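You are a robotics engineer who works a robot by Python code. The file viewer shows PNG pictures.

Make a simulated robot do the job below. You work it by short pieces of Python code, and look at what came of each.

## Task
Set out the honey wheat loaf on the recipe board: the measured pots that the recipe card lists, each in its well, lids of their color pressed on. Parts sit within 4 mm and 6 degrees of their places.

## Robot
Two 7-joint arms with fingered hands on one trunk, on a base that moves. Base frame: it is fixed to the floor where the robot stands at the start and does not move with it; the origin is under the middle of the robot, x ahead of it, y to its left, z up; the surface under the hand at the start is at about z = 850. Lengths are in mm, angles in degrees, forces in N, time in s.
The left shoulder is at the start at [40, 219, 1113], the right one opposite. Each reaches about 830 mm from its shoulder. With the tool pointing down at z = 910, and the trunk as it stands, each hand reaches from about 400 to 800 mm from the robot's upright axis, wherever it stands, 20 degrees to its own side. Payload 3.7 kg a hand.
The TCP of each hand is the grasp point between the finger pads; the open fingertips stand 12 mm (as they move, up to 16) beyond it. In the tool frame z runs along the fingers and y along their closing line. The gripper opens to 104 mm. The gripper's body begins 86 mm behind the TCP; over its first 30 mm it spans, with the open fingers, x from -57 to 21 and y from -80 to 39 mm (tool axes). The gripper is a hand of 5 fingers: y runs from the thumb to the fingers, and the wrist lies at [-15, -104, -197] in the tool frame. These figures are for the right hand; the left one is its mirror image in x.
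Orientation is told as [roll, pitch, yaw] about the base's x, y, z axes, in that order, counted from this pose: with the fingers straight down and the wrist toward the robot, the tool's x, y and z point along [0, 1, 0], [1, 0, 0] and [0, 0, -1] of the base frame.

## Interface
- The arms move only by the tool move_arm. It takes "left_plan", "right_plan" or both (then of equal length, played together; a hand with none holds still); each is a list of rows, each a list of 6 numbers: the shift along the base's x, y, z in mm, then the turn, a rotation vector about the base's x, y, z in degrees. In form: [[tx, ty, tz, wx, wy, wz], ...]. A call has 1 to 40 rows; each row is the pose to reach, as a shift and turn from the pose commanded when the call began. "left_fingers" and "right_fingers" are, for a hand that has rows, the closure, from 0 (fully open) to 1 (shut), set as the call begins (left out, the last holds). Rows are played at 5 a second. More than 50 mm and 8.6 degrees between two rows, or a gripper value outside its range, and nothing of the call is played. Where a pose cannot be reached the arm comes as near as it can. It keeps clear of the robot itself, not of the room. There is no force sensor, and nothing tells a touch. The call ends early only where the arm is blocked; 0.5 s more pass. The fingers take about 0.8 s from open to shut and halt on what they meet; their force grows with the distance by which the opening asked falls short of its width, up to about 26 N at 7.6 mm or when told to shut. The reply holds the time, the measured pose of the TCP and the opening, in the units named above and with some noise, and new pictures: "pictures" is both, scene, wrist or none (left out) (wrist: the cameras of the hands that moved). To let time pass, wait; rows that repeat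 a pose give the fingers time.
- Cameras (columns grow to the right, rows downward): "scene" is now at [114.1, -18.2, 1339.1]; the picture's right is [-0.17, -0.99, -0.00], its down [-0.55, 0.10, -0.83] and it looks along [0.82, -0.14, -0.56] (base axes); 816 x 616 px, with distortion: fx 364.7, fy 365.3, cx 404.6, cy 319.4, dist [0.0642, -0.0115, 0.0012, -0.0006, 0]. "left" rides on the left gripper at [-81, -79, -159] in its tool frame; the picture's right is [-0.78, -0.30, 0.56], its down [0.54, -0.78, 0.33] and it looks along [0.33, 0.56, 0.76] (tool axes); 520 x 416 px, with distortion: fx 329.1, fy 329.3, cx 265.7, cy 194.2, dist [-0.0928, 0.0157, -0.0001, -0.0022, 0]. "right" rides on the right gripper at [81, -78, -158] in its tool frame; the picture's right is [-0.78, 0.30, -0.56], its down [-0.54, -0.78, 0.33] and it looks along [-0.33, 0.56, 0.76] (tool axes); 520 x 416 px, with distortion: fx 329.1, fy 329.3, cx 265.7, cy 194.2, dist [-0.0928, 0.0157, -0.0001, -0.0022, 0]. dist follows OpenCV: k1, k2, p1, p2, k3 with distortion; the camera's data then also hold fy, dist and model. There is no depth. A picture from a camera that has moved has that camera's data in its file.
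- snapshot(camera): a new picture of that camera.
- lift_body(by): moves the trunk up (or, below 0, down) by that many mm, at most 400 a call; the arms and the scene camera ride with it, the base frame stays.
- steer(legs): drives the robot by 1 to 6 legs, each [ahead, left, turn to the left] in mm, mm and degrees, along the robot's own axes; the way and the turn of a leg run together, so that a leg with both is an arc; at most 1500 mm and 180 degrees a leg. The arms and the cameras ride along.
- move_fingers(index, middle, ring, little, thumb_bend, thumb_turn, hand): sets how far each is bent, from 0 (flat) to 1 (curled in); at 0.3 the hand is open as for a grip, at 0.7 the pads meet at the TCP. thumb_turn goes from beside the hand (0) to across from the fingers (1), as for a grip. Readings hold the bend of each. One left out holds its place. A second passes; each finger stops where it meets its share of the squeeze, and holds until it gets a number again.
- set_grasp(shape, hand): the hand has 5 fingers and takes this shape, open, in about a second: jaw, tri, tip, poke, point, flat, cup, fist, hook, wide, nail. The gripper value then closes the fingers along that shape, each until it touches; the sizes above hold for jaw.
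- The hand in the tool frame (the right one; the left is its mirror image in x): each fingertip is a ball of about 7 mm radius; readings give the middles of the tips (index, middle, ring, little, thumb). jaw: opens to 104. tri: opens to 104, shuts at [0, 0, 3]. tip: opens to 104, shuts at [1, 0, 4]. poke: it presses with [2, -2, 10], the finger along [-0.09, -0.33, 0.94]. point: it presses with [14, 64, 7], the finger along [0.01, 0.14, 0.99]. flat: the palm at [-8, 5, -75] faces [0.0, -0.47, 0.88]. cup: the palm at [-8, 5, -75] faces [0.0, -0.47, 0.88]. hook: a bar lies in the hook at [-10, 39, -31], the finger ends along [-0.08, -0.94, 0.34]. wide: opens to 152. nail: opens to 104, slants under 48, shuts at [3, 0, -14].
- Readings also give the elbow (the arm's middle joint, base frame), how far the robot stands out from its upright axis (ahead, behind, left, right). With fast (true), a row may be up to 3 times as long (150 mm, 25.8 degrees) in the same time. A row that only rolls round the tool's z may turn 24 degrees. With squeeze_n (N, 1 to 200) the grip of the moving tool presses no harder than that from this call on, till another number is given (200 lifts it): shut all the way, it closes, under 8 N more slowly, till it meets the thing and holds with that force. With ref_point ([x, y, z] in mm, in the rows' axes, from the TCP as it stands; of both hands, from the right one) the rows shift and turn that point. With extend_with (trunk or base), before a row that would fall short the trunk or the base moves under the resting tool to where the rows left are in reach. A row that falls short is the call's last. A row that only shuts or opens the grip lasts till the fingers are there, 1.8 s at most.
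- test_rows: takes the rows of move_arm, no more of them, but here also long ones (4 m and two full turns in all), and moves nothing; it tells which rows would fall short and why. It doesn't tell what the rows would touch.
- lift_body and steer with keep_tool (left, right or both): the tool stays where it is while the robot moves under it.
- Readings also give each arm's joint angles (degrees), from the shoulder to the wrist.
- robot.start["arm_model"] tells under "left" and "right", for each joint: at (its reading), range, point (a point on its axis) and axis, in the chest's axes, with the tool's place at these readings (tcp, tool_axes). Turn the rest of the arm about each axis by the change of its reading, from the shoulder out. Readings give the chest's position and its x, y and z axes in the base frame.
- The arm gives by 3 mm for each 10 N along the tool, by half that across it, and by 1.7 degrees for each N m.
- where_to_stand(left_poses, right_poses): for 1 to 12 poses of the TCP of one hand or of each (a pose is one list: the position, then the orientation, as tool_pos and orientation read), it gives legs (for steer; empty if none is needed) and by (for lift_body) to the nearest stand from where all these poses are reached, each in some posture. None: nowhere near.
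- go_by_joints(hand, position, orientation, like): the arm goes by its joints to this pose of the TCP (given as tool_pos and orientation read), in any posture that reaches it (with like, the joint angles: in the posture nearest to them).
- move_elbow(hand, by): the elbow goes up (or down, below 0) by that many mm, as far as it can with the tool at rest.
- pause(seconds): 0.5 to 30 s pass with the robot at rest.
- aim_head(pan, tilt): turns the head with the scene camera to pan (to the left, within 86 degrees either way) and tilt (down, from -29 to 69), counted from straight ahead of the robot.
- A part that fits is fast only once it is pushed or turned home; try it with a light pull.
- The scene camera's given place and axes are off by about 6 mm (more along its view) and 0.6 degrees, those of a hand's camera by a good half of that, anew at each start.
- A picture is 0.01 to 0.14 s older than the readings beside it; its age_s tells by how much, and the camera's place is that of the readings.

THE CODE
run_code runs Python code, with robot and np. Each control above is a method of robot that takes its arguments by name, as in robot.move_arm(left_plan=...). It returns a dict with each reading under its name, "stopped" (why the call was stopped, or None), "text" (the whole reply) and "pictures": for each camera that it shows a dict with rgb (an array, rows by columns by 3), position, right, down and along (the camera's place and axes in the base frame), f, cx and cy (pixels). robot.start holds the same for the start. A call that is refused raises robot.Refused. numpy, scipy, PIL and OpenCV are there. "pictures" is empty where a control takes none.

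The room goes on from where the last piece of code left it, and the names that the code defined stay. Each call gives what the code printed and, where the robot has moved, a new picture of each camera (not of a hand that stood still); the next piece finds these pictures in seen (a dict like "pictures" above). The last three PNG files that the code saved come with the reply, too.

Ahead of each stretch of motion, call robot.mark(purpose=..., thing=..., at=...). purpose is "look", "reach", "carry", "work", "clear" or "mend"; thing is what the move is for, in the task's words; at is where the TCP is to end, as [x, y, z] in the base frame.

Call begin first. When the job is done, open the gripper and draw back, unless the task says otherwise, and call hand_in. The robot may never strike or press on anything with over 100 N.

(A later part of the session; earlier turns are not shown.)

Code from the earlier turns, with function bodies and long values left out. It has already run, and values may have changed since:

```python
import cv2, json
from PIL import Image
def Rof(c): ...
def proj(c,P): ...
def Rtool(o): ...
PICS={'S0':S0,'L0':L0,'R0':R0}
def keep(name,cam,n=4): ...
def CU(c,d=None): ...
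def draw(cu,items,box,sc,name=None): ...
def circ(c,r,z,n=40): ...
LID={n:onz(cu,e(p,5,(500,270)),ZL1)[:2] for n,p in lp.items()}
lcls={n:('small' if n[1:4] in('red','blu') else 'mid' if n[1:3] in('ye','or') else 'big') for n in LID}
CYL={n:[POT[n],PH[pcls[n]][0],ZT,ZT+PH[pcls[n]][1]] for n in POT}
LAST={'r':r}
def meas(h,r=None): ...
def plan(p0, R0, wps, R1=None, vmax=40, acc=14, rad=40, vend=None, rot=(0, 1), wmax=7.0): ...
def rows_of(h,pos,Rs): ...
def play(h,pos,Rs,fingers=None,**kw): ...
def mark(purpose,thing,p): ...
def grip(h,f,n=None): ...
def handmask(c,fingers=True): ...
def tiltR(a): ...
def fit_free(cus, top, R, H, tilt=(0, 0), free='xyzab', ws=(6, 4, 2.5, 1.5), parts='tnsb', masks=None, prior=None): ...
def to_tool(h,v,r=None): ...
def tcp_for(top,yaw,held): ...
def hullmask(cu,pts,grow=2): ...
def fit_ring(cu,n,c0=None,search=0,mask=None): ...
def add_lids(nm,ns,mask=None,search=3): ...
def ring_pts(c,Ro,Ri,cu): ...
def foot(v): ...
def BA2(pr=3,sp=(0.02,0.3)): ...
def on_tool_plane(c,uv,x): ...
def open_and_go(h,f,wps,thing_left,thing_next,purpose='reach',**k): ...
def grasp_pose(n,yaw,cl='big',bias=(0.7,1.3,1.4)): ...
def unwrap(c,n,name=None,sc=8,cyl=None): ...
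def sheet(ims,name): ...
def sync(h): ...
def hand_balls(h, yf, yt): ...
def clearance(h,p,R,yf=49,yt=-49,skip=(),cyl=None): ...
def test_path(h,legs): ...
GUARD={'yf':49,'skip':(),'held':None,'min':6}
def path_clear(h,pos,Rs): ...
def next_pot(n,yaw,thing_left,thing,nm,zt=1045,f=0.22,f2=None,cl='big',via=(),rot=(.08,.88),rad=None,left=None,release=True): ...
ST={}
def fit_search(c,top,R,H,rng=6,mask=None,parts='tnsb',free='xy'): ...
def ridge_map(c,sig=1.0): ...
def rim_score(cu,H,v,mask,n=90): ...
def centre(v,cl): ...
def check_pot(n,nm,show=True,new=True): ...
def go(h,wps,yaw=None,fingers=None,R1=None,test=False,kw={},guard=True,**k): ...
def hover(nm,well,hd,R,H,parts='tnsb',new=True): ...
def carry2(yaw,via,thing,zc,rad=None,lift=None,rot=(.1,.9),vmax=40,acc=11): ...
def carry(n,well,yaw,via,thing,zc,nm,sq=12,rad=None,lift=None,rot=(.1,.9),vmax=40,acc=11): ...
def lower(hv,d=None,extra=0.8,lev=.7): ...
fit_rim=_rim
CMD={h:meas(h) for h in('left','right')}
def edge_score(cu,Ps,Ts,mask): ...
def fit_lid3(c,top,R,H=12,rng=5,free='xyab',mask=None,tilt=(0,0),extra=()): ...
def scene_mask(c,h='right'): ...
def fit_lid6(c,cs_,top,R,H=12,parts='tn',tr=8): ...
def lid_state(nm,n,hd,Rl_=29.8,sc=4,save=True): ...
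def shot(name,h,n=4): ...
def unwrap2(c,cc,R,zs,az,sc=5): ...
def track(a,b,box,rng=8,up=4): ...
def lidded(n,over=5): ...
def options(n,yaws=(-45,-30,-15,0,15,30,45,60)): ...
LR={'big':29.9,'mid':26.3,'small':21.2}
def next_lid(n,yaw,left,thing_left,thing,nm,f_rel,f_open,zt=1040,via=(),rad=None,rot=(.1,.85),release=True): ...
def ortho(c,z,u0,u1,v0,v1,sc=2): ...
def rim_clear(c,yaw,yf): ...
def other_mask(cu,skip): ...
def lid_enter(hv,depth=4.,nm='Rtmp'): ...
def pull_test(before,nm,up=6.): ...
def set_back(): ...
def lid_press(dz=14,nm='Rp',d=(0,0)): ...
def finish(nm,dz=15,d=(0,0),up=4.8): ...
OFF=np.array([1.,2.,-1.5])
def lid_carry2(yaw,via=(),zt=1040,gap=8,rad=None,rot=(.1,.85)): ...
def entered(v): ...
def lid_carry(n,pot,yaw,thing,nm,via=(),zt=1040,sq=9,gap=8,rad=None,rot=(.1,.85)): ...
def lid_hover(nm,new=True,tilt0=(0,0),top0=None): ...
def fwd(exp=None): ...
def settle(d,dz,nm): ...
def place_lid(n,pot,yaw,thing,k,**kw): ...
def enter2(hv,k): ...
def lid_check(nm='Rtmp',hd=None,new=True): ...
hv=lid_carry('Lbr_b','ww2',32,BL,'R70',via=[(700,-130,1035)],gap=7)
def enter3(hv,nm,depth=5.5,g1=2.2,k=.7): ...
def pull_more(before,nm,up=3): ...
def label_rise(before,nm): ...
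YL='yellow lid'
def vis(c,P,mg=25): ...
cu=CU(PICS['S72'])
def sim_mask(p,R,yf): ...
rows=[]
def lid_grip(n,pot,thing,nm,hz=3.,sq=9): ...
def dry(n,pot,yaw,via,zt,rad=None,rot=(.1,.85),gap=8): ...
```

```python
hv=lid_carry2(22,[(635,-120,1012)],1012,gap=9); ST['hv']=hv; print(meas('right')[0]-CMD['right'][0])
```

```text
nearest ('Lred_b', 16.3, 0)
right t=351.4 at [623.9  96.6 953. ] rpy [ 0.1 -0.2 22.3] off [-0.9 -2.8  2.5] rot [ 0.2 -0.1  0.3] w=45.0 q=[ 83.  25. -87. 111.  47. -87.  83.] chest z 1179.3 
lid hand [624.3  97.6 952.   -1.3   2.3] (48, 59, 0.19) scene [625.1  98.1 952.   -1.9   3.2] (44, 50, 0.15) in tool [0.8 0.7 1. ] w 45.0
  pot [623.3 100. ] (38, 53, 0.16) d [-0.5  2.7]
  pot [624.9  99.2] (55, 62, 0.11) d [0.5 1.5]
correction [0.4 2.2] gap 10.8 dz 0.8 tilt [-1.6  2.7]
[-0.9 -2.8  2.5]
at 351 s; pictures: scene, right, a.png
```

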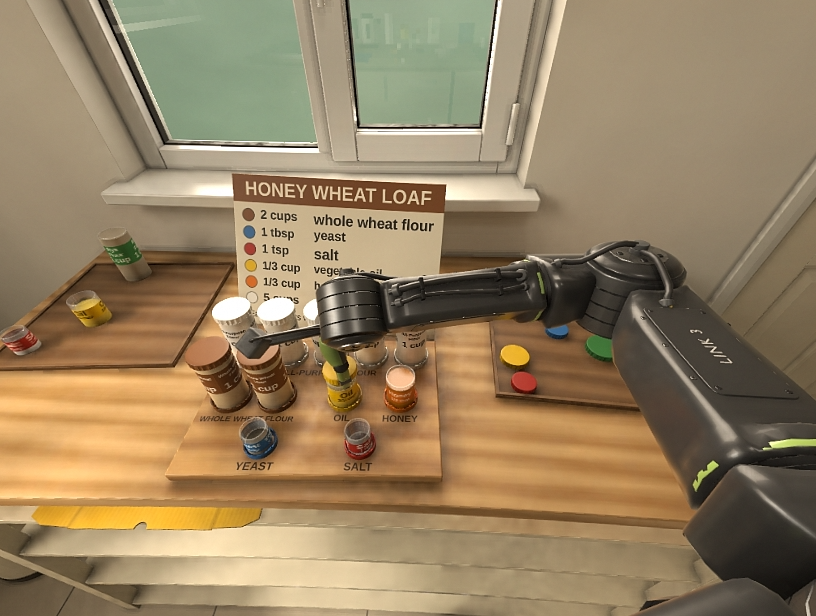

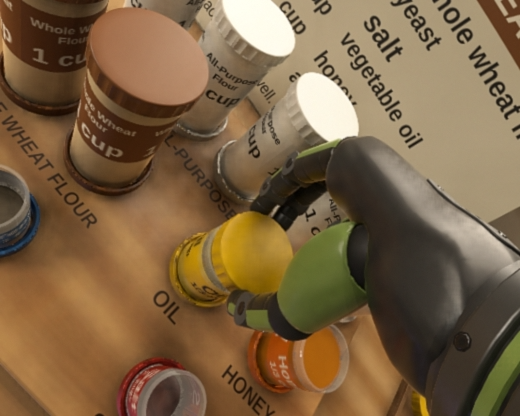

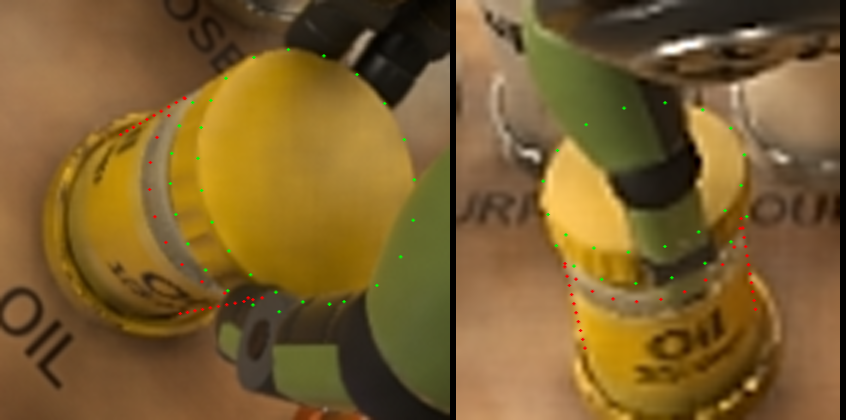

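```python
c=PICS['R73']; cr=CU(c); s_=PICS['S72']; cs=CU(s_)
cc,Rp,z0,z1=CYL['honey']
q=proj(cr,[cc[0],cc[1],z1])[0].astype(int)
im1=draw(cr,[(circ(cc,Rp,z1)[::2],(0,0,255))],(240,310,360,410),6)
cc,Rp,z0,z1=CYL['oil']
im2=draw(cr,[(circ(cc,Rp,z1)[::2],(0,0,255))],(160,210,280,310),6)
sheet([im1,im2],'a.png')
A=[]
for nm,pot in (('R73','honey'),('S72','honey'),('R73','oil'),('S72','oil'),('R70','oil'),('R73s','oil')):
    cc,Rp,z0,z1=CYL[pot]; cu=CU(PICS[nm]); d=cu['position'][:2]-cc; az=np.degrees(np.arctan2(d[1],d[0]))
    im=unwrap2(PICS[nm],cc,Rp,(z1-45,z1+15),(az-50,az+50),7).copy(); cv2.line(im,(0,15*7),(im.shape[1],15*7),(255,0,0),1); A.append(im)
sheet(A,'b.png')
```

```text
at 351 s; pictures: a.png, b.png
```

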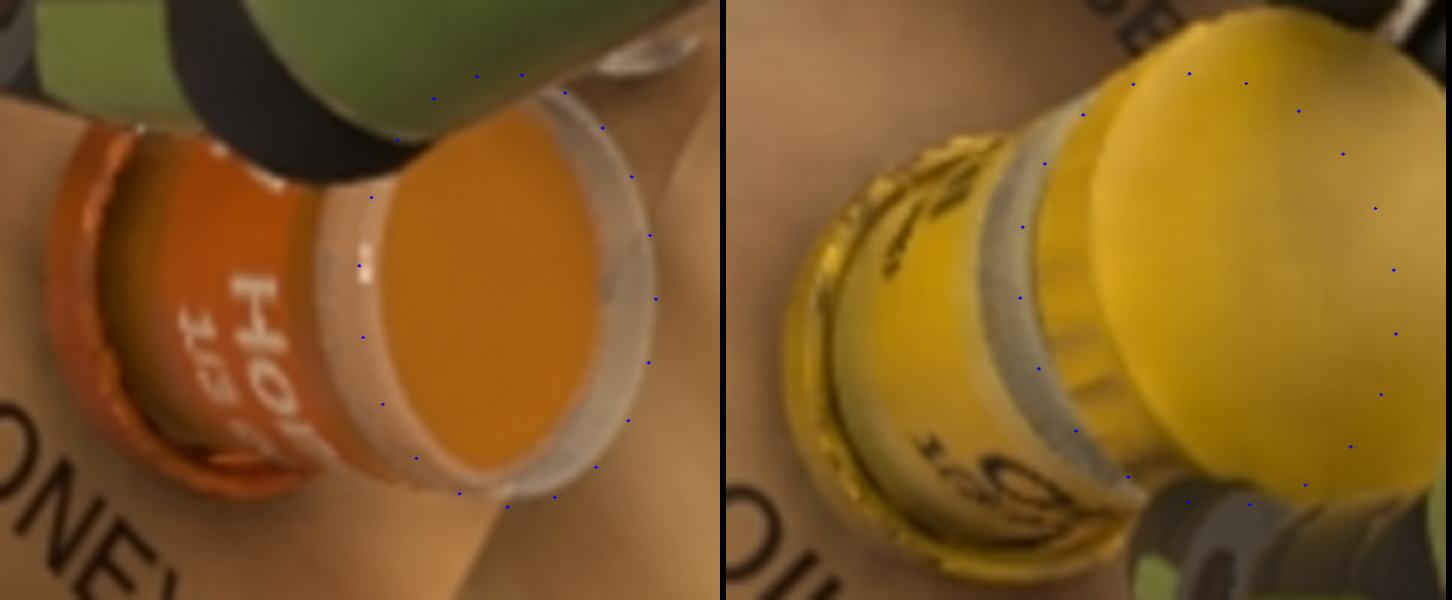

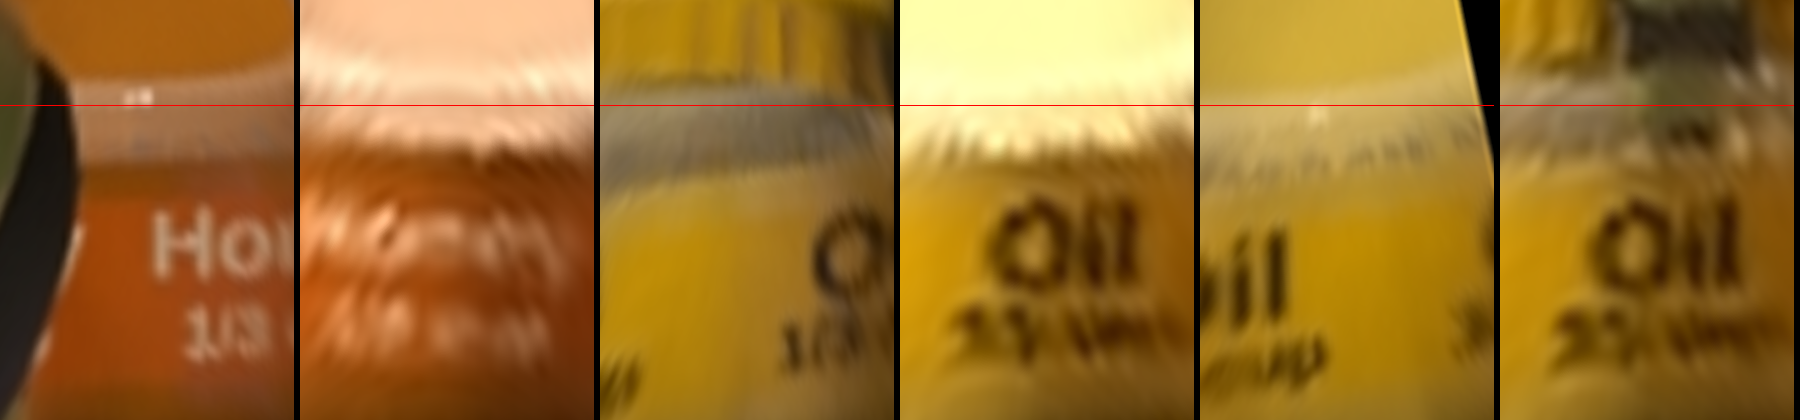

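```python
def hover2(nm,drop,new=False,tilt0=(0,0),Hs=34):
    hd,Rl,pot=ST['hd'],ST['Rl'],ST['pot']; cc,Rp,z0,z1=CYL[pot]
    if new: shot(nm,'right'); keep(nm+'s','scene',4)
    c,s_=PICS[nm],PICS[nm+'s']; cr,cs=CU(c),CU(s_); p,R=meas('right'); hm=handmask(c); sm=scene_mask(s_)
    v,q,g=fit_lid3(c,p+R@hd,Rl,rng=4,tilt=tilt0)
    vs,qs,gs=fit_free([cs],v[:3],Rl,12,v[3:5],free='xyab',masks=[sm&other_mask(cs,pot)],ws=(1.8,1.2),parts='tnb',prior=[.01,.01,.1,.15,.15,.1,.1])
    print('lid hand',v[:5],q,'scene',vs[:5],qs,'in tool',to_tool('right',v)[0],'w',LAST['r']['right_width'])
    A=[];b=[];G=[]
    for cu,m,vv,gg,sd,qq in((cr,hm,v,g,.25,q),(cs,sm,vs,gs,.35,qs)):
        mm=m&hullmask(cu,gg[0],1 if cu is cs else 2)&other_mask(cu,pot)
        vp,qp,gp=fit_free([cu],[cc[0],cc[1],z1-drop],Rp,Hs-drop,free='xy',masks=[mm],ws=(3,1.8,1.2) if cu is cr else (1.5,1.1),parts='ns'); G.append(gp[0])
        f=foot(vv); d=vp[:2]-f[:2]; sl=(f[:2]-cu['position'][:2])/(cu['position'][2]-f[2]); print('  pot',vp[:2],qp,'d',d)
        if min(qp[0],qq[0])<20: sd*=5
        A+=[[1/sd,0,-sl[0]/sd],[0,1/sd,-sl[1]/sd]]; b+=list(d/sd)
    x=np.linalg.lstsq(np.array(A+[[0,0,1/.9]]),np.array(b+[0]),rcond=None)[0]
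    tilt=(v[3:5]+vs[3:5])/2; gap=foot(v)[2]-z1+x[2]; print('correction',x[:2],'gap',round(gap,1),'dz',round(x[2],1),'tilt',tilt,'by model',cc-foot(v)[:2])
    q0=proj(cs,[cc[0],cc[1],z1])[0].astype(int)
    sheet([draw(cr,[(g[0][::3],(0,255,0)),(G[0][::3],(0,0,255))],(165,205,295,325),4),draw(cs,[(gs[0][::4],(0,255,0)),(G[1][::3],(0,0,255))],(q0[0]-28,q0[1]-32,q0[0]+28,q0[1]+28),8)],'a.png')
    return dict(d=x[:2],gap=gap,tilt=tilt,v=v)
# calibrate on honey
cc,Rp,z0,z1=CYL['honey']; hm=handmask(PICS['R73'])
vh,qh,_=fit_free([cr],[cc[0],cc[1],z1],Rp,30,free='xy',masks=[hm],ws=(2,1.3),parts='ts'); print('honey rim',vh[:2],qh)
vl,ql,_=fit_free([cr],[vh[0],vh[1],z1-8.5],Rp,30,free='z',masks=[hm],ws=(2,1.3),parts='n'); print('level',z1-vl[2],ql)
cs=CU(PICS['S72'])
for pot in ('honey','oil'):
    cc,Rp,z0,z1=CYL[pot]; vr,sc_=fit_rim([PICS['S72']],[cc[0],cc[1],z1],Rp-1,rng=2); vl,ql,_=fit_free([cs],[vr[0],vr[1],z1-8.5],Rp,30,free='z',ws=(2,1.3),parts='n'); print(pot,'scene rim',vr,sc_,'level',z1-vl[2],ql)
hv=hover2('R73',8.5)
```

```text
honey rim [627.    3.5] (50, 57, 0.17)
level 7.411491285008196 (19, 21, 0.14)
honey scene rim [627.2   2.6 930.   23. ] 0.9 level 5.9556363034045035 (21, 30, 0.21)
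oil scene rim [624.8  99.  930.   23. ] 0.88 level 5.5703749492566885 (25, 32, 0.19)
lid hand [624.3  97.6 952.   -1.3   2.3] (48, 59, 0.19) scene [625.1  98.1 952.   -1.9   3.2] (44, 50, 0.15) in tool [0.8 0.7 1. ] w 45.0
  pot [625.4  99.7] (47, 58, 0.1) d [1.6 2.4]
  pot [626.1  99.6] (78, 85, 0.11) d [1.6 1.9]
correction [1.9 2.2] gap 10.5 dz 0.5 tilt [-1.6  2.7] by model [1.5 0.8]
at 351 s; pictures: a.png
```

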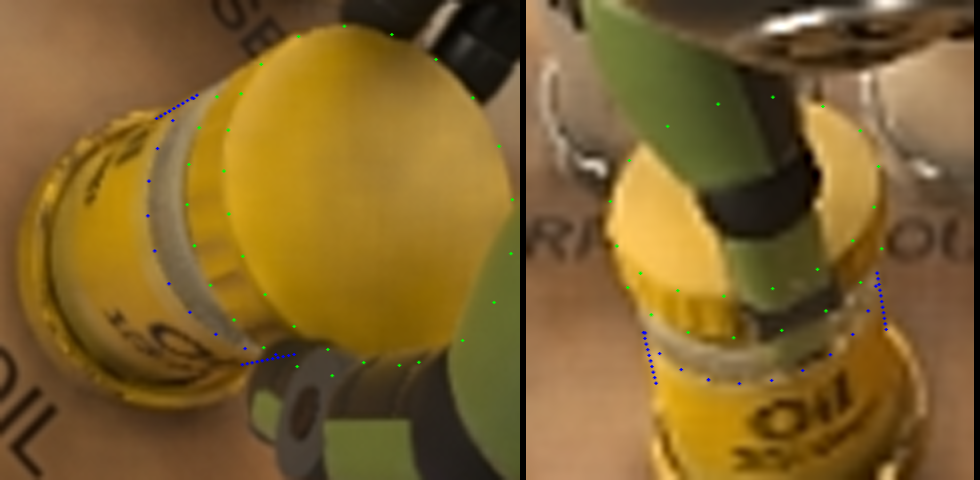

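```python
def approach(hv,g1=4.):
    p0,Rc=CMD['right']; pm0=meas('right')[0]; d=np.r_[hv['d'],0]; Rl=np.eye(3); ST['tilt']=hv['tilt']
    if np.hypot(*hv['tilt'])>2.2:
        Rl=tiltR(-.7*hv['tilt']); f=foot(hv['v']); d=d+(f+Rl@(pm0-f))-pm0; ST['tilt']=.3*hv['tilt']
    Rn=Rl@Rc; dz=max(hv['gap']-g1,1.); mark('work',ST['thing'],p0+d-[0,0,hv['gap']+8])
    play('right',[p0+d*.7-[0,0,dz*.45],p0+d-[0,0,dz]],[Rn]*2); print('moved',meas('right')[0]-pm0,'wanted',d,-dz)
hv=hover2('R73',7.6); approach(hv,4.)
hv=hover2('R74',7.6,new=True,tilt0=ST['tilt'])
```

```text
lid hand [624.3  97.6 952.   -1.3   2.3] (48, 59, 0.19) scene [625.1  98.1 952.   -1.9   3.2] (44, 50, 0.15) in tool [0.8 0.7 1. ] w 45.0
  pot [625.   99.8] (46, 58, 0.09) d [1.2 2.5]
  pot [625.5  99.4] (77, 85, 0.11) d [1.1 1.7]
correction [1.7 2.2] gap 10.8 dz 0.8 tilt [-1.6  2.7] by model [1.5 0.8]
right t=352.3 at [625.1  99.5 946.8] rpy [ 0.6 -2.2 22.3] off [-0.9 -1.8  3.1] rot [0.3 0.1 0.3] w=45.0 q=[ 82.  25. -88. 112.  43. -86.  84.] chest z 1179.3 
moved [ 1.2  2.9 -6.2] wanted [ 1.3  1.9 -0. ] -6.8093129768167735
lid hand [624.9  99.8 945.9  -0.1   0.8] (50, 56, 0.17) scene [626.4  99.9 945.9  -0.7   2.3] (40, 43, 0.12) in tool [ 0.4 -0.1  0.9] w 45.0
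  pot [623.9  98.8] (16, 27, 0.3) d [-0.8 -1. ]
  pot [625.4  99.6] (65, 67, 0.11) d [-0.5 -0.2]
correction [-0.7 -0.3] gap 3.7 dz -0.2 tilt [-0.4  1.5] by model [ 0.6 -1.7]
at 352 s; pictures: scene, right, a.png
```

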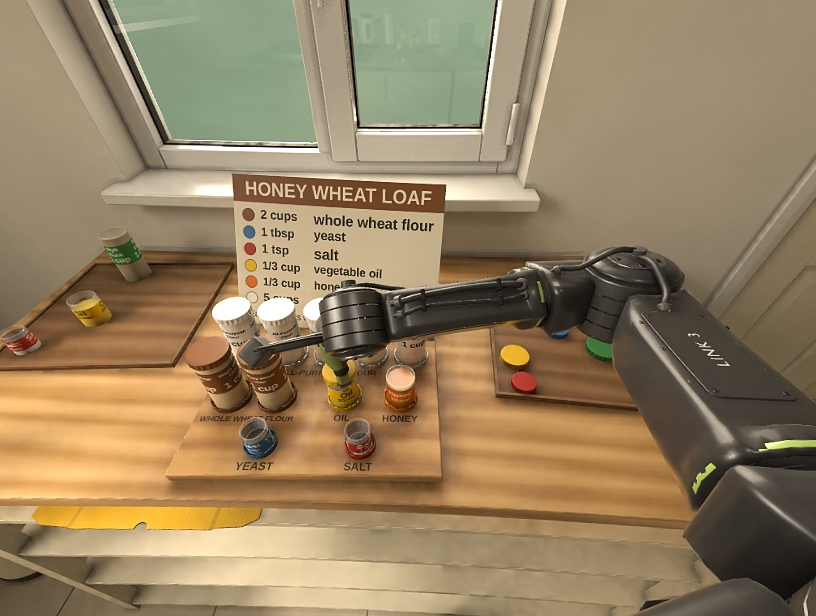

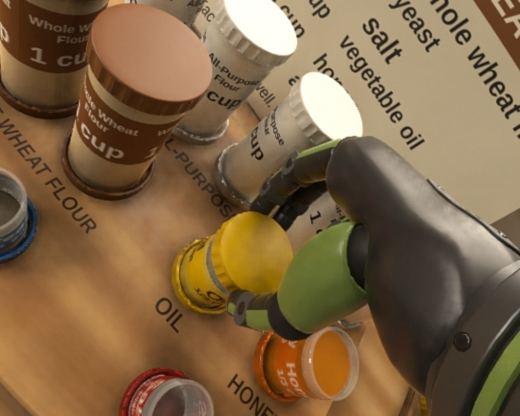

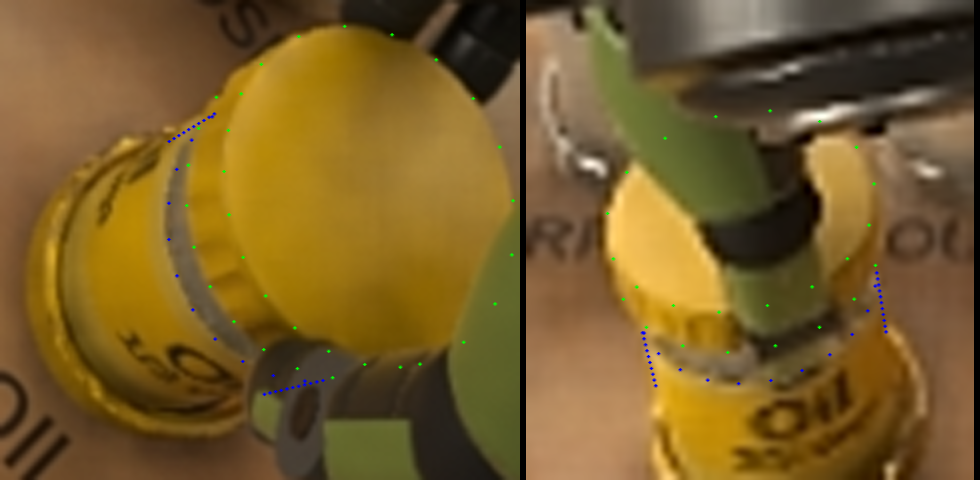

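```python
def slip_on(d,gap,nm,depth=5.5):
    p0,Rc=CMD['right']; pm0=meas('right')[0]; d=np.r_[d,0]; tot=gap+depth; mark('work',ST['thing'],p0+d-[0,0,gap+8])
    play('right',[p0+d-[0,0,z] for z in (min(1.5,gap*.4),tot*.45,tot*.75,tot)],[Rc]*4); print('moved',meas('right')[0]-pm0,'wanted',d,-tot)
    return lid_check(nm)
v=slip_on([-.4,-.2],3.7,'R74e')
```

```text
right t=353.3 at [624.5 100.2 935.8] rpy [ 0.6 -2.2 22.3] off [-1.2 -0.8  1.3] rot [0.3 0.1 0.3] w=45.0 q=[ 80.  25. -89. 112.  42. -86.  84.] chest z 1179.3 
moved [ -0.6   0.8 -11. ] wanted [-0.4 -0.2  0. ] -9.2
lid [626.4  99.2 934.9  -0.4   0.2] (48, 55, 0.17) over rim 4.9 by scene 6.6 (23, 35, 0.3) foot-pot [1. 1.] w 45.0 off [-1.2 -0.8  1.3]
at 353 s; pictures: scene, right, b.png
```

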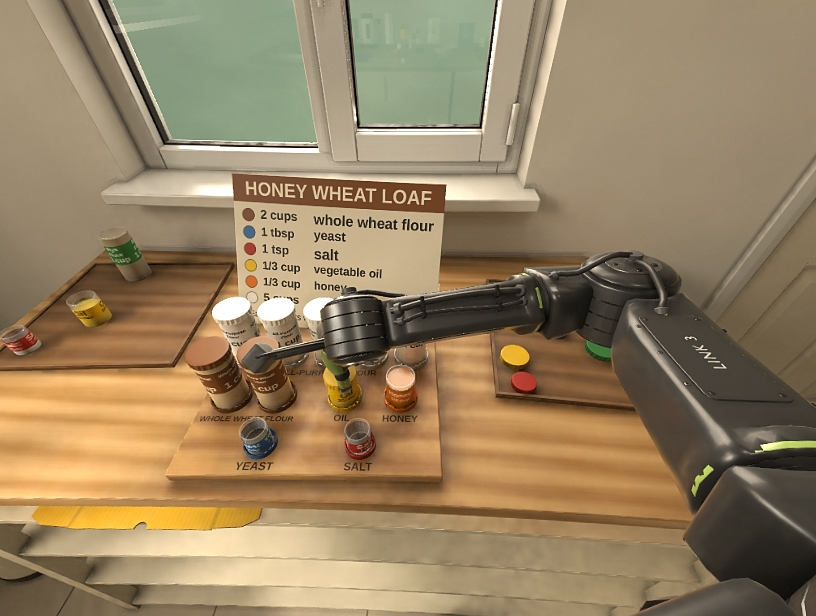

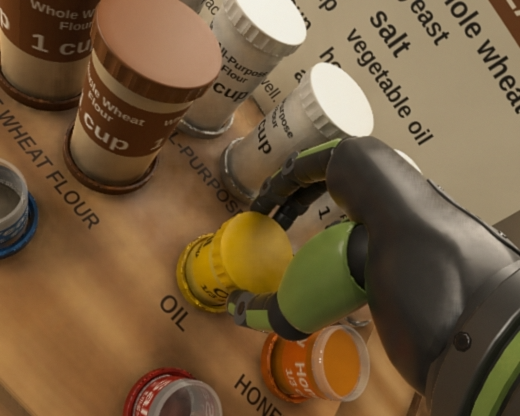

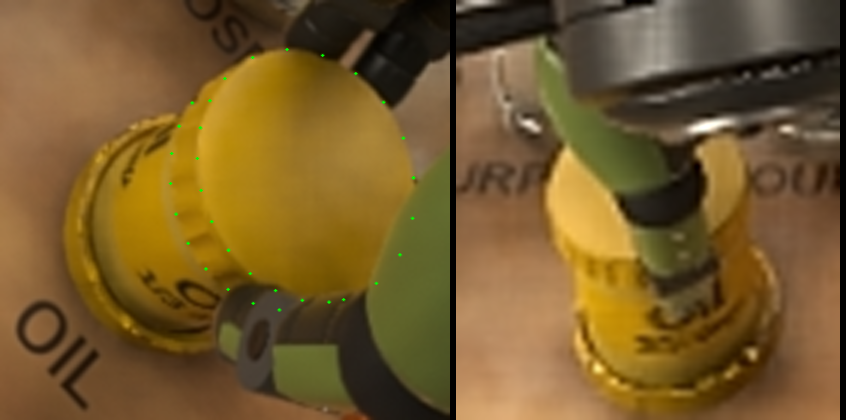

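```python
ok=finish('R75',dz=13.5,up=5.8); out=label_rise('R75','R75u')
```

```text
right t=354.8 at [625.6 100.  932.1] rpy [ 0.5 -2.6 22.1] off [-0.1 -1.  11.1] rot [ 0.3 -0.3  0.1] w=40.5 q=[ 81.  25. -91. 111.  42. -84.  86.] chest z 1178.3 
sank 3.7 of 13.5
lid [626.3 100.3 933.2  -2.6   0.7] (47, 54, 0.15) over rim 3.2 by scene 4.6 (19, 28, 0.19) foot-pot [0.9 1.7] w 40.5 off [-0.1 -1.  11.1]
right t=355.9 at [624.2  99.6 938.5] rpy [ 0.3 -2.2 22.2] off [-1.5 -1.4  0.6] rot [-0.  -0.   0.2] w=40.7 q=[ 82.  25. -90. 112.  43. -85.  85.] chest z 1179.9 
hand rose 6.4 label rose [('s', 2.0, 0.93), ('hand', 1.8, 0.99)]
UNSURE
label rose [('s', 2.0, 0.93), ('hand', 1.8, 0.99)]
at 356 s; pictures: scene, right, b.png, c.png
```

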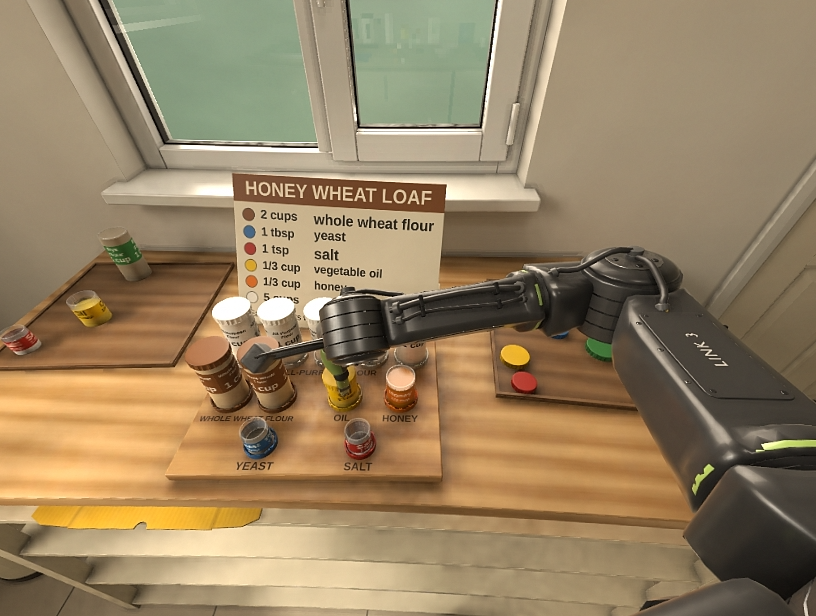

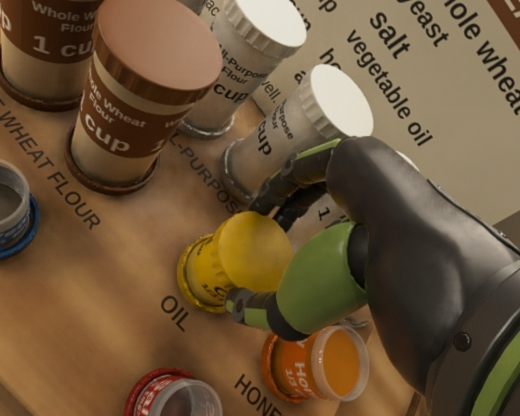

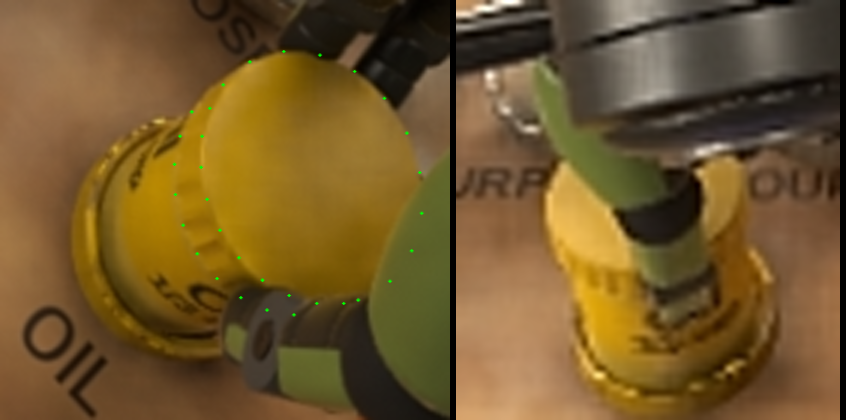

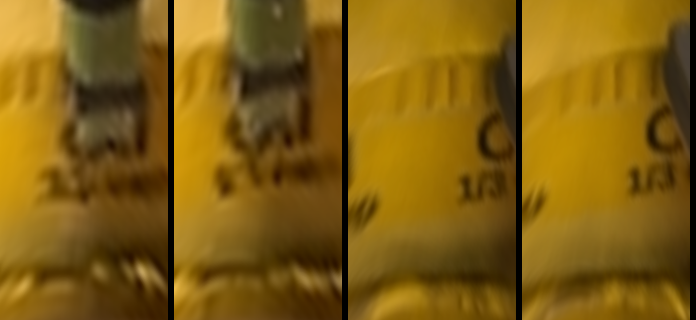

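```python
out=label_rise('R74','R75u'); out=label_rise('R74e','R75'); out=label_rise('R74e','R75u')
cc,Rp,z0,z1=CYL['oil']; A=[]
for nm in ('R74','R74e','R75','R75u'):
    cu=CU(PICS[nm]); d=cu['position'][:2]-cc; az=np.degrees(np.arctan2(d[1],d[0]))
    im=unwrap2(PICS[nm],cc,Rp,(z0-12,z1+15),(az-60,az+60),6).copy()
    for z in (z1,z1-20,z1-40,z0): cv2.line(im,(0,int((z1+15-z)*6)),(im.shape[1],int((z1+15-z)*6)),(0,0,255),1)
    A.append(im)
sheet(A,'b.png')
```

```text
label rose [('s', 2.4, 0.9), ('hand', 5.0, 0.96)]
label rose [('s', 1.0, 0.95), ('hand', 1.0, 0.98)]
label rose [('s', 2.8, 0.93), ('hand', 2.8, 0.97)]
at 356 s; pictures: c.png, b.png
```

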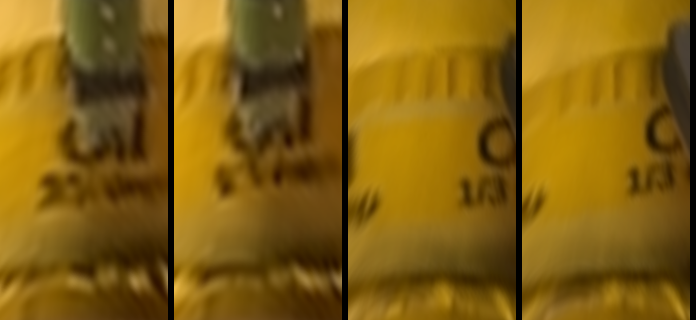

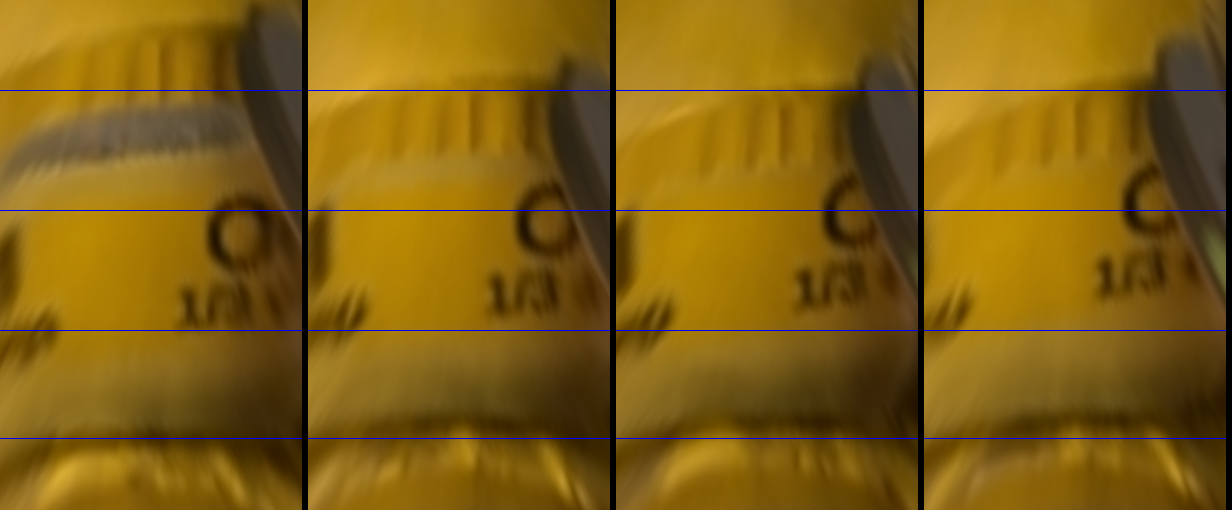

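```python
ST['zrest']=934.3
set_back()
OL='orange lid'
v,h=next_lid('Lor',4,'oil',YL,OL,'R76',.38,.38,zt=1015,via=[(640,-120,1012)])
```

```text
right t=356.5 at [624.6  99.  935.7] rpy [ 0.4 -2.2 22.2] off [-1.  -2.   2.4] rot [0.1 0.  0.2] w=40.7 q=[ 81.  25. -90. 111.  42. -85.  85.] chest z 1179.9 
right t=357.8 at [624.3  99.5 935.7] rpy [ 0.6 -2.2 22.4] off [-1.4 -1.6  2.4] rot [0.3 0.1 0.4] w=66.1 q=[ 81.  25. -90. 111.  42. -85.  85.] chest z 1180.0 
tips [[9.3, 38.8, 4.0], [-7.4, 40.5, 3.3], [-0.3, -41.8, 2.7]]
nearest ('on_w3', 16.2, 0)
right t=364.2 at [ 895.9 -484.9  872. ] rpy [0.  0.2 4.2] off [-2. -2.  3.] rot [-0.   0.2  0.2] w=65.6 q=[ 71.  60. -78.  30. 102. -45. -23.] chest z 1175.4 
Lor seen [ 899.1 -483.3] model [ 897.9 -483. ] (78, 84, 0.16) in tool [1.4 3.3 3.5]
at 364 s; pictures: scene, right, c.png
```

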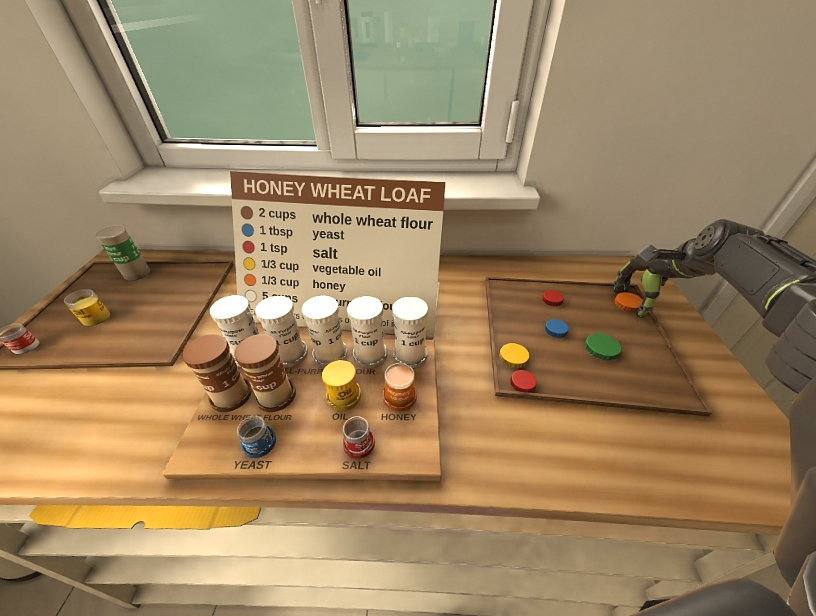

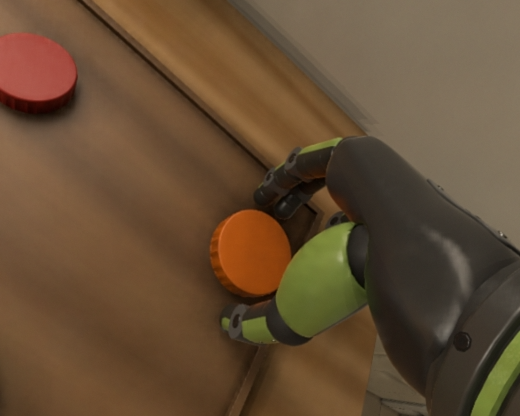

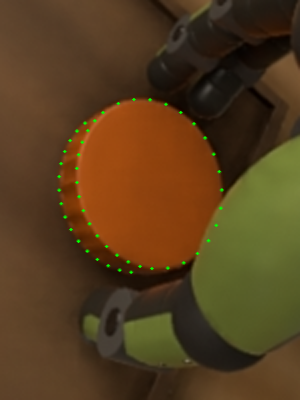

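```python
p0,Rc=CMD['right']; play('right',[p0+[1.5,.8,-1.8]],[Rc])
c=shot('R76b','right'); v,q,g=fit_lid3(c,[*LID['Lor'],868.5],26.3,free='xy'); v2,q2,_=fit_free([CU(c)],v[:3],26.3,12,free='xyz',masks=[handmask(c)],ws=(1.6,1.2),parts='tnb'); print(v[:3],v2[:3],to_tool('right',v)[0])
hz=float(np.clip(meas('right')[0][2]-868.3,1,3.5)); print('hz',hz)
dry('Lor','honey',28,[(640,-150,985)],985)
def lid_grip(n,pot,thing,nm,hz=3.,sq=9):
    Rl=LR[lcls[n]]; r=grip('right',1,sq)
    cg=shot(nm+'g','right',3); p,R=meas('right'); v,q,g=fit_lid3(cg,p+R@np.array([0,0,hz]),Rl,rng=4); hd=to_tool('right',v)[0]; print('gripped',v[:5],q,hd)
    CYL.pop(n); ST.update(hd=np.array([hd[0]*.7+.6,hd[1]*.5+.3,hz]),Rl=Rl,pot=pot,nm=nm,thing=thing)
    if abs(r['right_width']-(2*Rl-5))>5.5 or np.hypot(*v[3:5])>5: raise RuntimeError('odd grip')
def lid_carry3(yaw,via=(),zt=1040,gap=8,rad=None,rot=(.1,.85),zl=960):
    hd,Rl,pot,nm,thing=[ST[k] for k in('hd','Rl','pot','nm','thing')]; cc,Rp,z0,z1=CYL[pot]
    tg=tcp_for([cc[0],cc[1],z1+gap+12],yaw,hd)+OFF; p0,R0=CMD['right']; mark('carry',thing,tg-[0,0,gap+7])
    GUARD.update(yf=Rl+6,skip=(pot,),held=(hd,Rl,12))
    pos,Rs=plan(p0+[0,0,4],R0,[[p0[0],p0[1],zl]]+[list(x) for x in via]+[[tg[0],tg[1],zt],tg+[0,0,2]],Rtool([0,0,yaw]),rad=rad or [50]+[80]*len(via)+[28],rot=rot,vmax=42,acc=11)
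    pos=np.vstack([p0+[0,0,4],pos,tg]); Rs=[R0]+Rs+[Rs[-1]]
    w=path_clear('right',pos,Rs); t=robot.test_rows(right_plan=rows_of('right',pos,Rs))['text']
    if w[1]<5 or not t.startswith('every row'): raise RuntimeError(str(w)+t)
    print('nearest',w); play('right',pos,Rs)
lid_grip('Lor','honey',OL,'R77',hz=hz)
lid_carry3(28,[(640,-150,985)],990,gap=9)
hv=hover2('R77',7.4,new=True)
```

```text
right t=364.7 at [ 897.4 -483.6  868.9] rpy [0.1 0.2 4.2] off [-2.  -1.4  1.7] rot [0.1 0.2 0.2] w=65.8 q=[ 71.  59. -77.  29. 103. -45. -24.] chest z 1175.6 
[ 898.6 -483.4  868.5] [ 898.2 -483.2  869.4] [0.1 1.2 0.4]
hz 1.0
22 ('on_w5', 15.8, 17) every row is in reach
right fingertips at the last pose, as now bent (
right t=366.0 at [ 897.5 -483.2  868.7] rpy [0.1 0.2 4.3] off [-1.9 -1.   1.5] rot [0.1 0.2 0.3] w=47.6 q=[ 71.  59. -77.  29. 103. -45. -24.] chest z 1175.6 
tips [[9.2, 29.1, 3.6], [-9.3, 29.6, 3.9], [0.8, -33.1, 2.9]]
gripped [ 897.7 -484.3  867.7   -0.1   -1.3] (58, 58, 0.12) [-1.1  0.1  1. ]
nearest ('on_w5', 15.6, 18)
right t=371.7 at [628.9   4.  951. ] rpy [ 0.1  0.1 28.2] off [ 1.5 -1.   0.5] rot [0.  0.1 0.2] w=43.9 q=[ 80.  44. -85. 124.  48. -79.  72.] chest z 1180.1 
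lid hand [628.3   2.  950.    0.9   2.6] (51, 56, 0.14) scene [627.7   2.8 950.    3.7   3.6] (37, 50, 0.16) in tool [-1.4 -1.5  1. ] w 43.9
  pot [627.3   1.7] (40, 42, 0.12) d [-0.4 -0.5]
  pot [628.3   3. ] (40, 58, 0.36) d [ 1.3 -0.6]
correction [-0.4 -0.4] gap 7.2 dz -0.8 tilt [2.3 3.1] by model [-0.9  0.7]
at 372 s; pictures: scene, right, a.png
```

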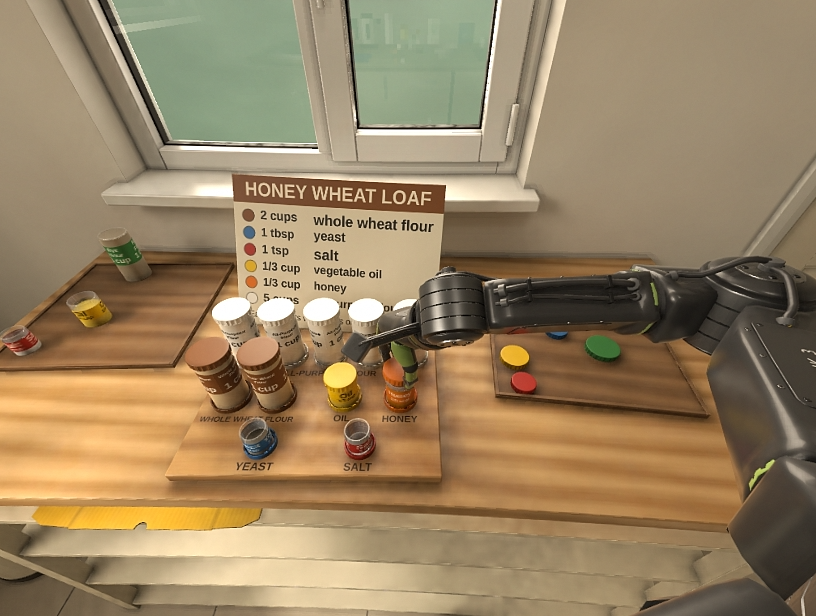

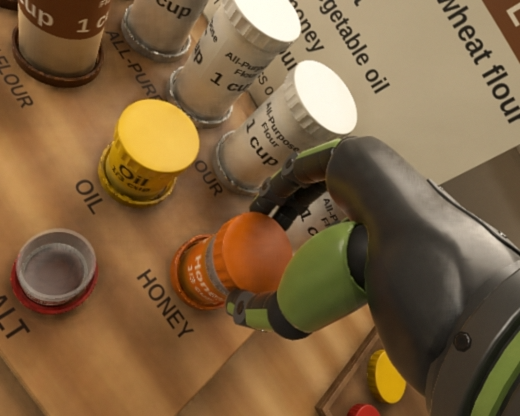

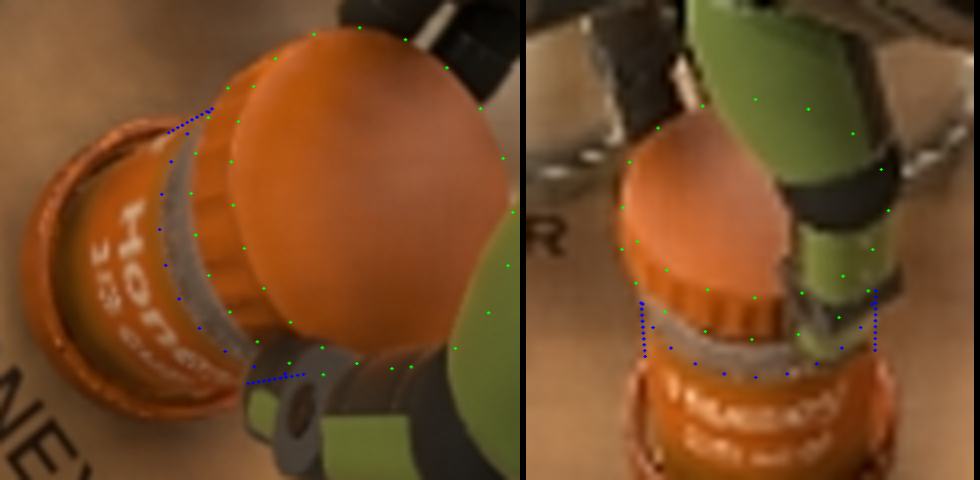

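```python
hv['tilt']=np.array([1.5,2.8]); hv['d']=np.array([-.2,-.2]); approach(hv,3.6)
hv=hover2('R78',7.4,new=True,tilt0=ST['tilt'])
```

```text
right t=372.6 at [627.    3.3 948. ] rpy [-1.7 -1.1 28.2] off [ 0.3 -1.6  1.1] rot [0.1 0.2 0.1] w=43.8 q=[ 82.  44. -88. 125.  46. -80.  74.] chest z 1178.8 
moved [-1.9 -0.6 -3. ] wanted [-0.6  0.  -0. ] -3.599123692232767
lid hand [626.5   2.7 947.    0.3   0.9] (50, 56, 0.14) scene [627.8   1.9 947.   -1.3   1.1] (37, 43, 0.12) in tool [-0.3 -0.8  1. ] w 43.8
  pot [627.2   3.6] (39, 43, 0.25) d [0.9 0.8]
  pot [627.6   3.2] (29, 53, 0.35) d [0.  1.6]
correction [0.4 1.2] gap 4.7 dz -0.3 tilt [-0.5  1. ] by model [0.5 0.1]
at 373 s; pictures: scene, right, a.png
```

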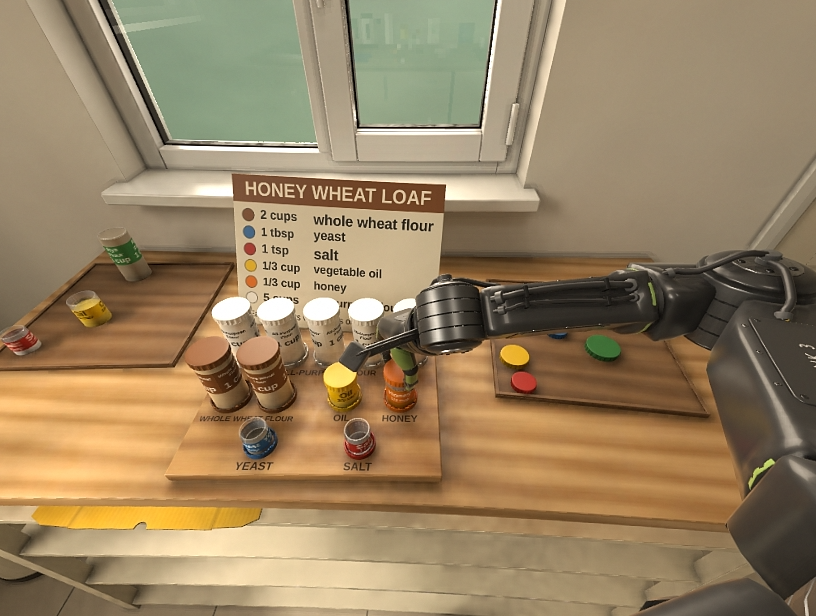

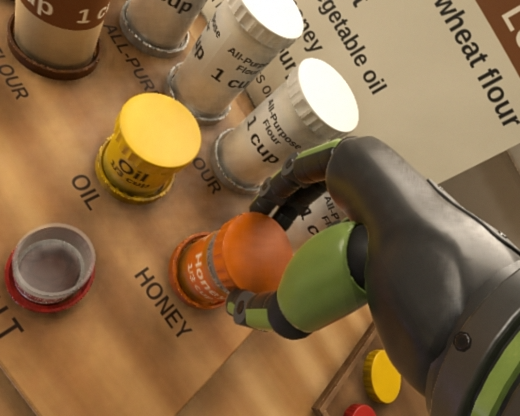

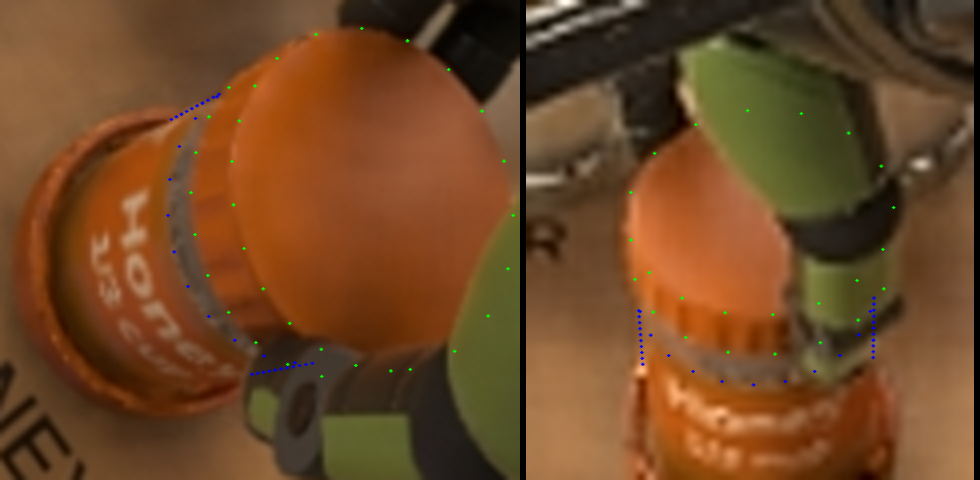

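```python
v=slip_on([1.0,.8],4.7,'R78e')
```

```text
right t=373.7 at [628.1   3.8 941.4] rpy [-1.6 -1.3 28.3] off [ 0.4 -2.   4.7] rot [0.2 0.1 0.2] w=43.2 q=[ 81.  44. -89. 124.  45. -79.  74.] chest z 1178.3 
moved [ 1.1  0.4 -6.6] wanted [1.  0.8 0. ] -10.2
lid [628.4   4.4 940.4  -1.9   1.4] (52, 58, 0.19) over rim 10.4 by scene 15.1 (33, 38, 0.2) foot-pot [1.4 1.1] w 43.2 off [ 0.4 -2.   4.7]
at 374 s; pictures: scene, right, b.png
```

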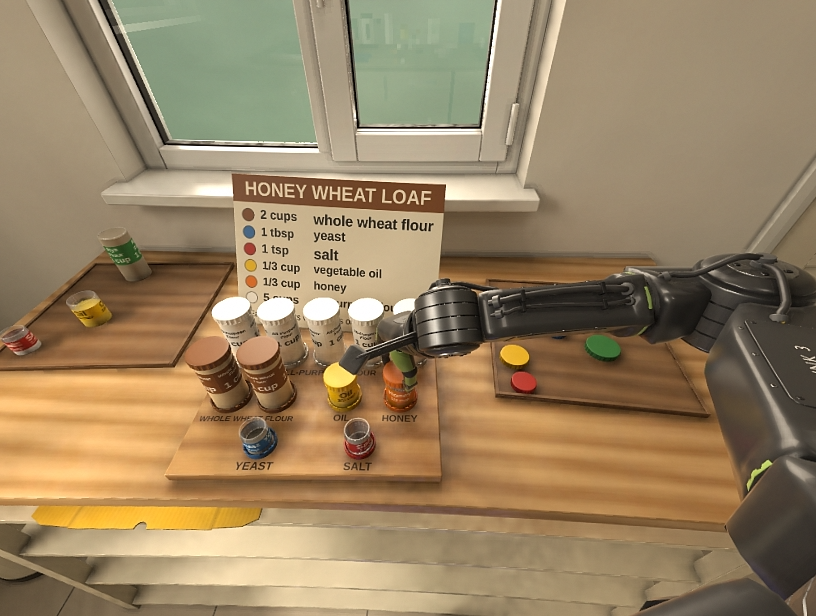

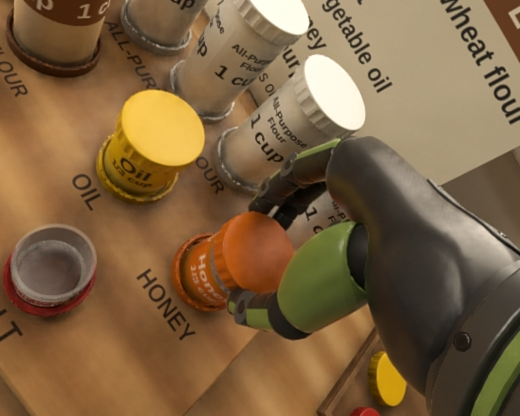

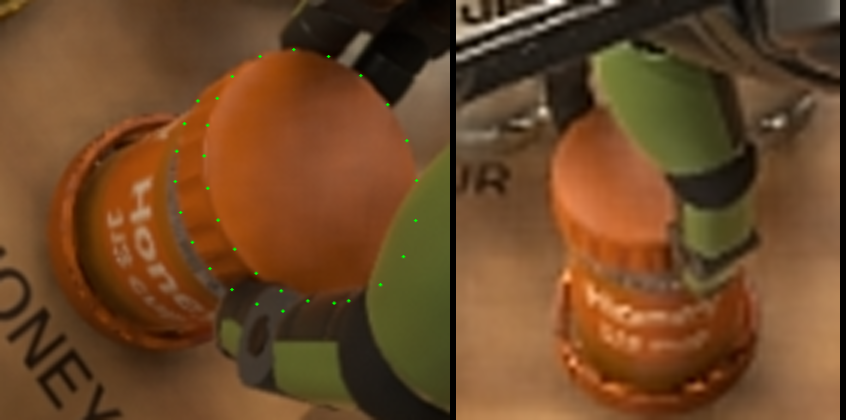

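```python
def nudge(d,nm,up=2.,down=2.5):
    p0,Rc=CMD['right']; d=np.r_[d,0]; pm0=meas('right')[0]; mark('mend',ST['thing'],p0+d-[0,0,down])
    play('right',[p0+d*.6+[0,0,up],p0+d+[0,0,up*.75],p0+d-[0,0,down*.4],p0+d-[0,0,down]],[Rc]*4); print('moved',meas('right')[0]-pm0)
    return lid_check(nm)
v=nudge([-1.1,-1.1],'R78f',2.5,2.)
```

```text
right t=374.7 at [627.3   4.1 937. ] rpy [-1.6 -1.1 28.2] off [ 0.7 -0.6  2.3] rot [0.2 0.2 0.1] w=43.5 q=[ 80.  44. -89. 124.  44. -79.  75.] chest z 1178.3 
moved [-0.8  0.3 -4.4]
lid [627.5   4.8 936.   -1.8   0.8] (49, 53, 0.15) over rim 6.0 by scene 7.6 (29, 34, 0.26) foot-pot [0.6 1.5] w 43.5 off [ 0.7 -0.6  2.3]
at 375 s; pictures: scene, right, b.png
```

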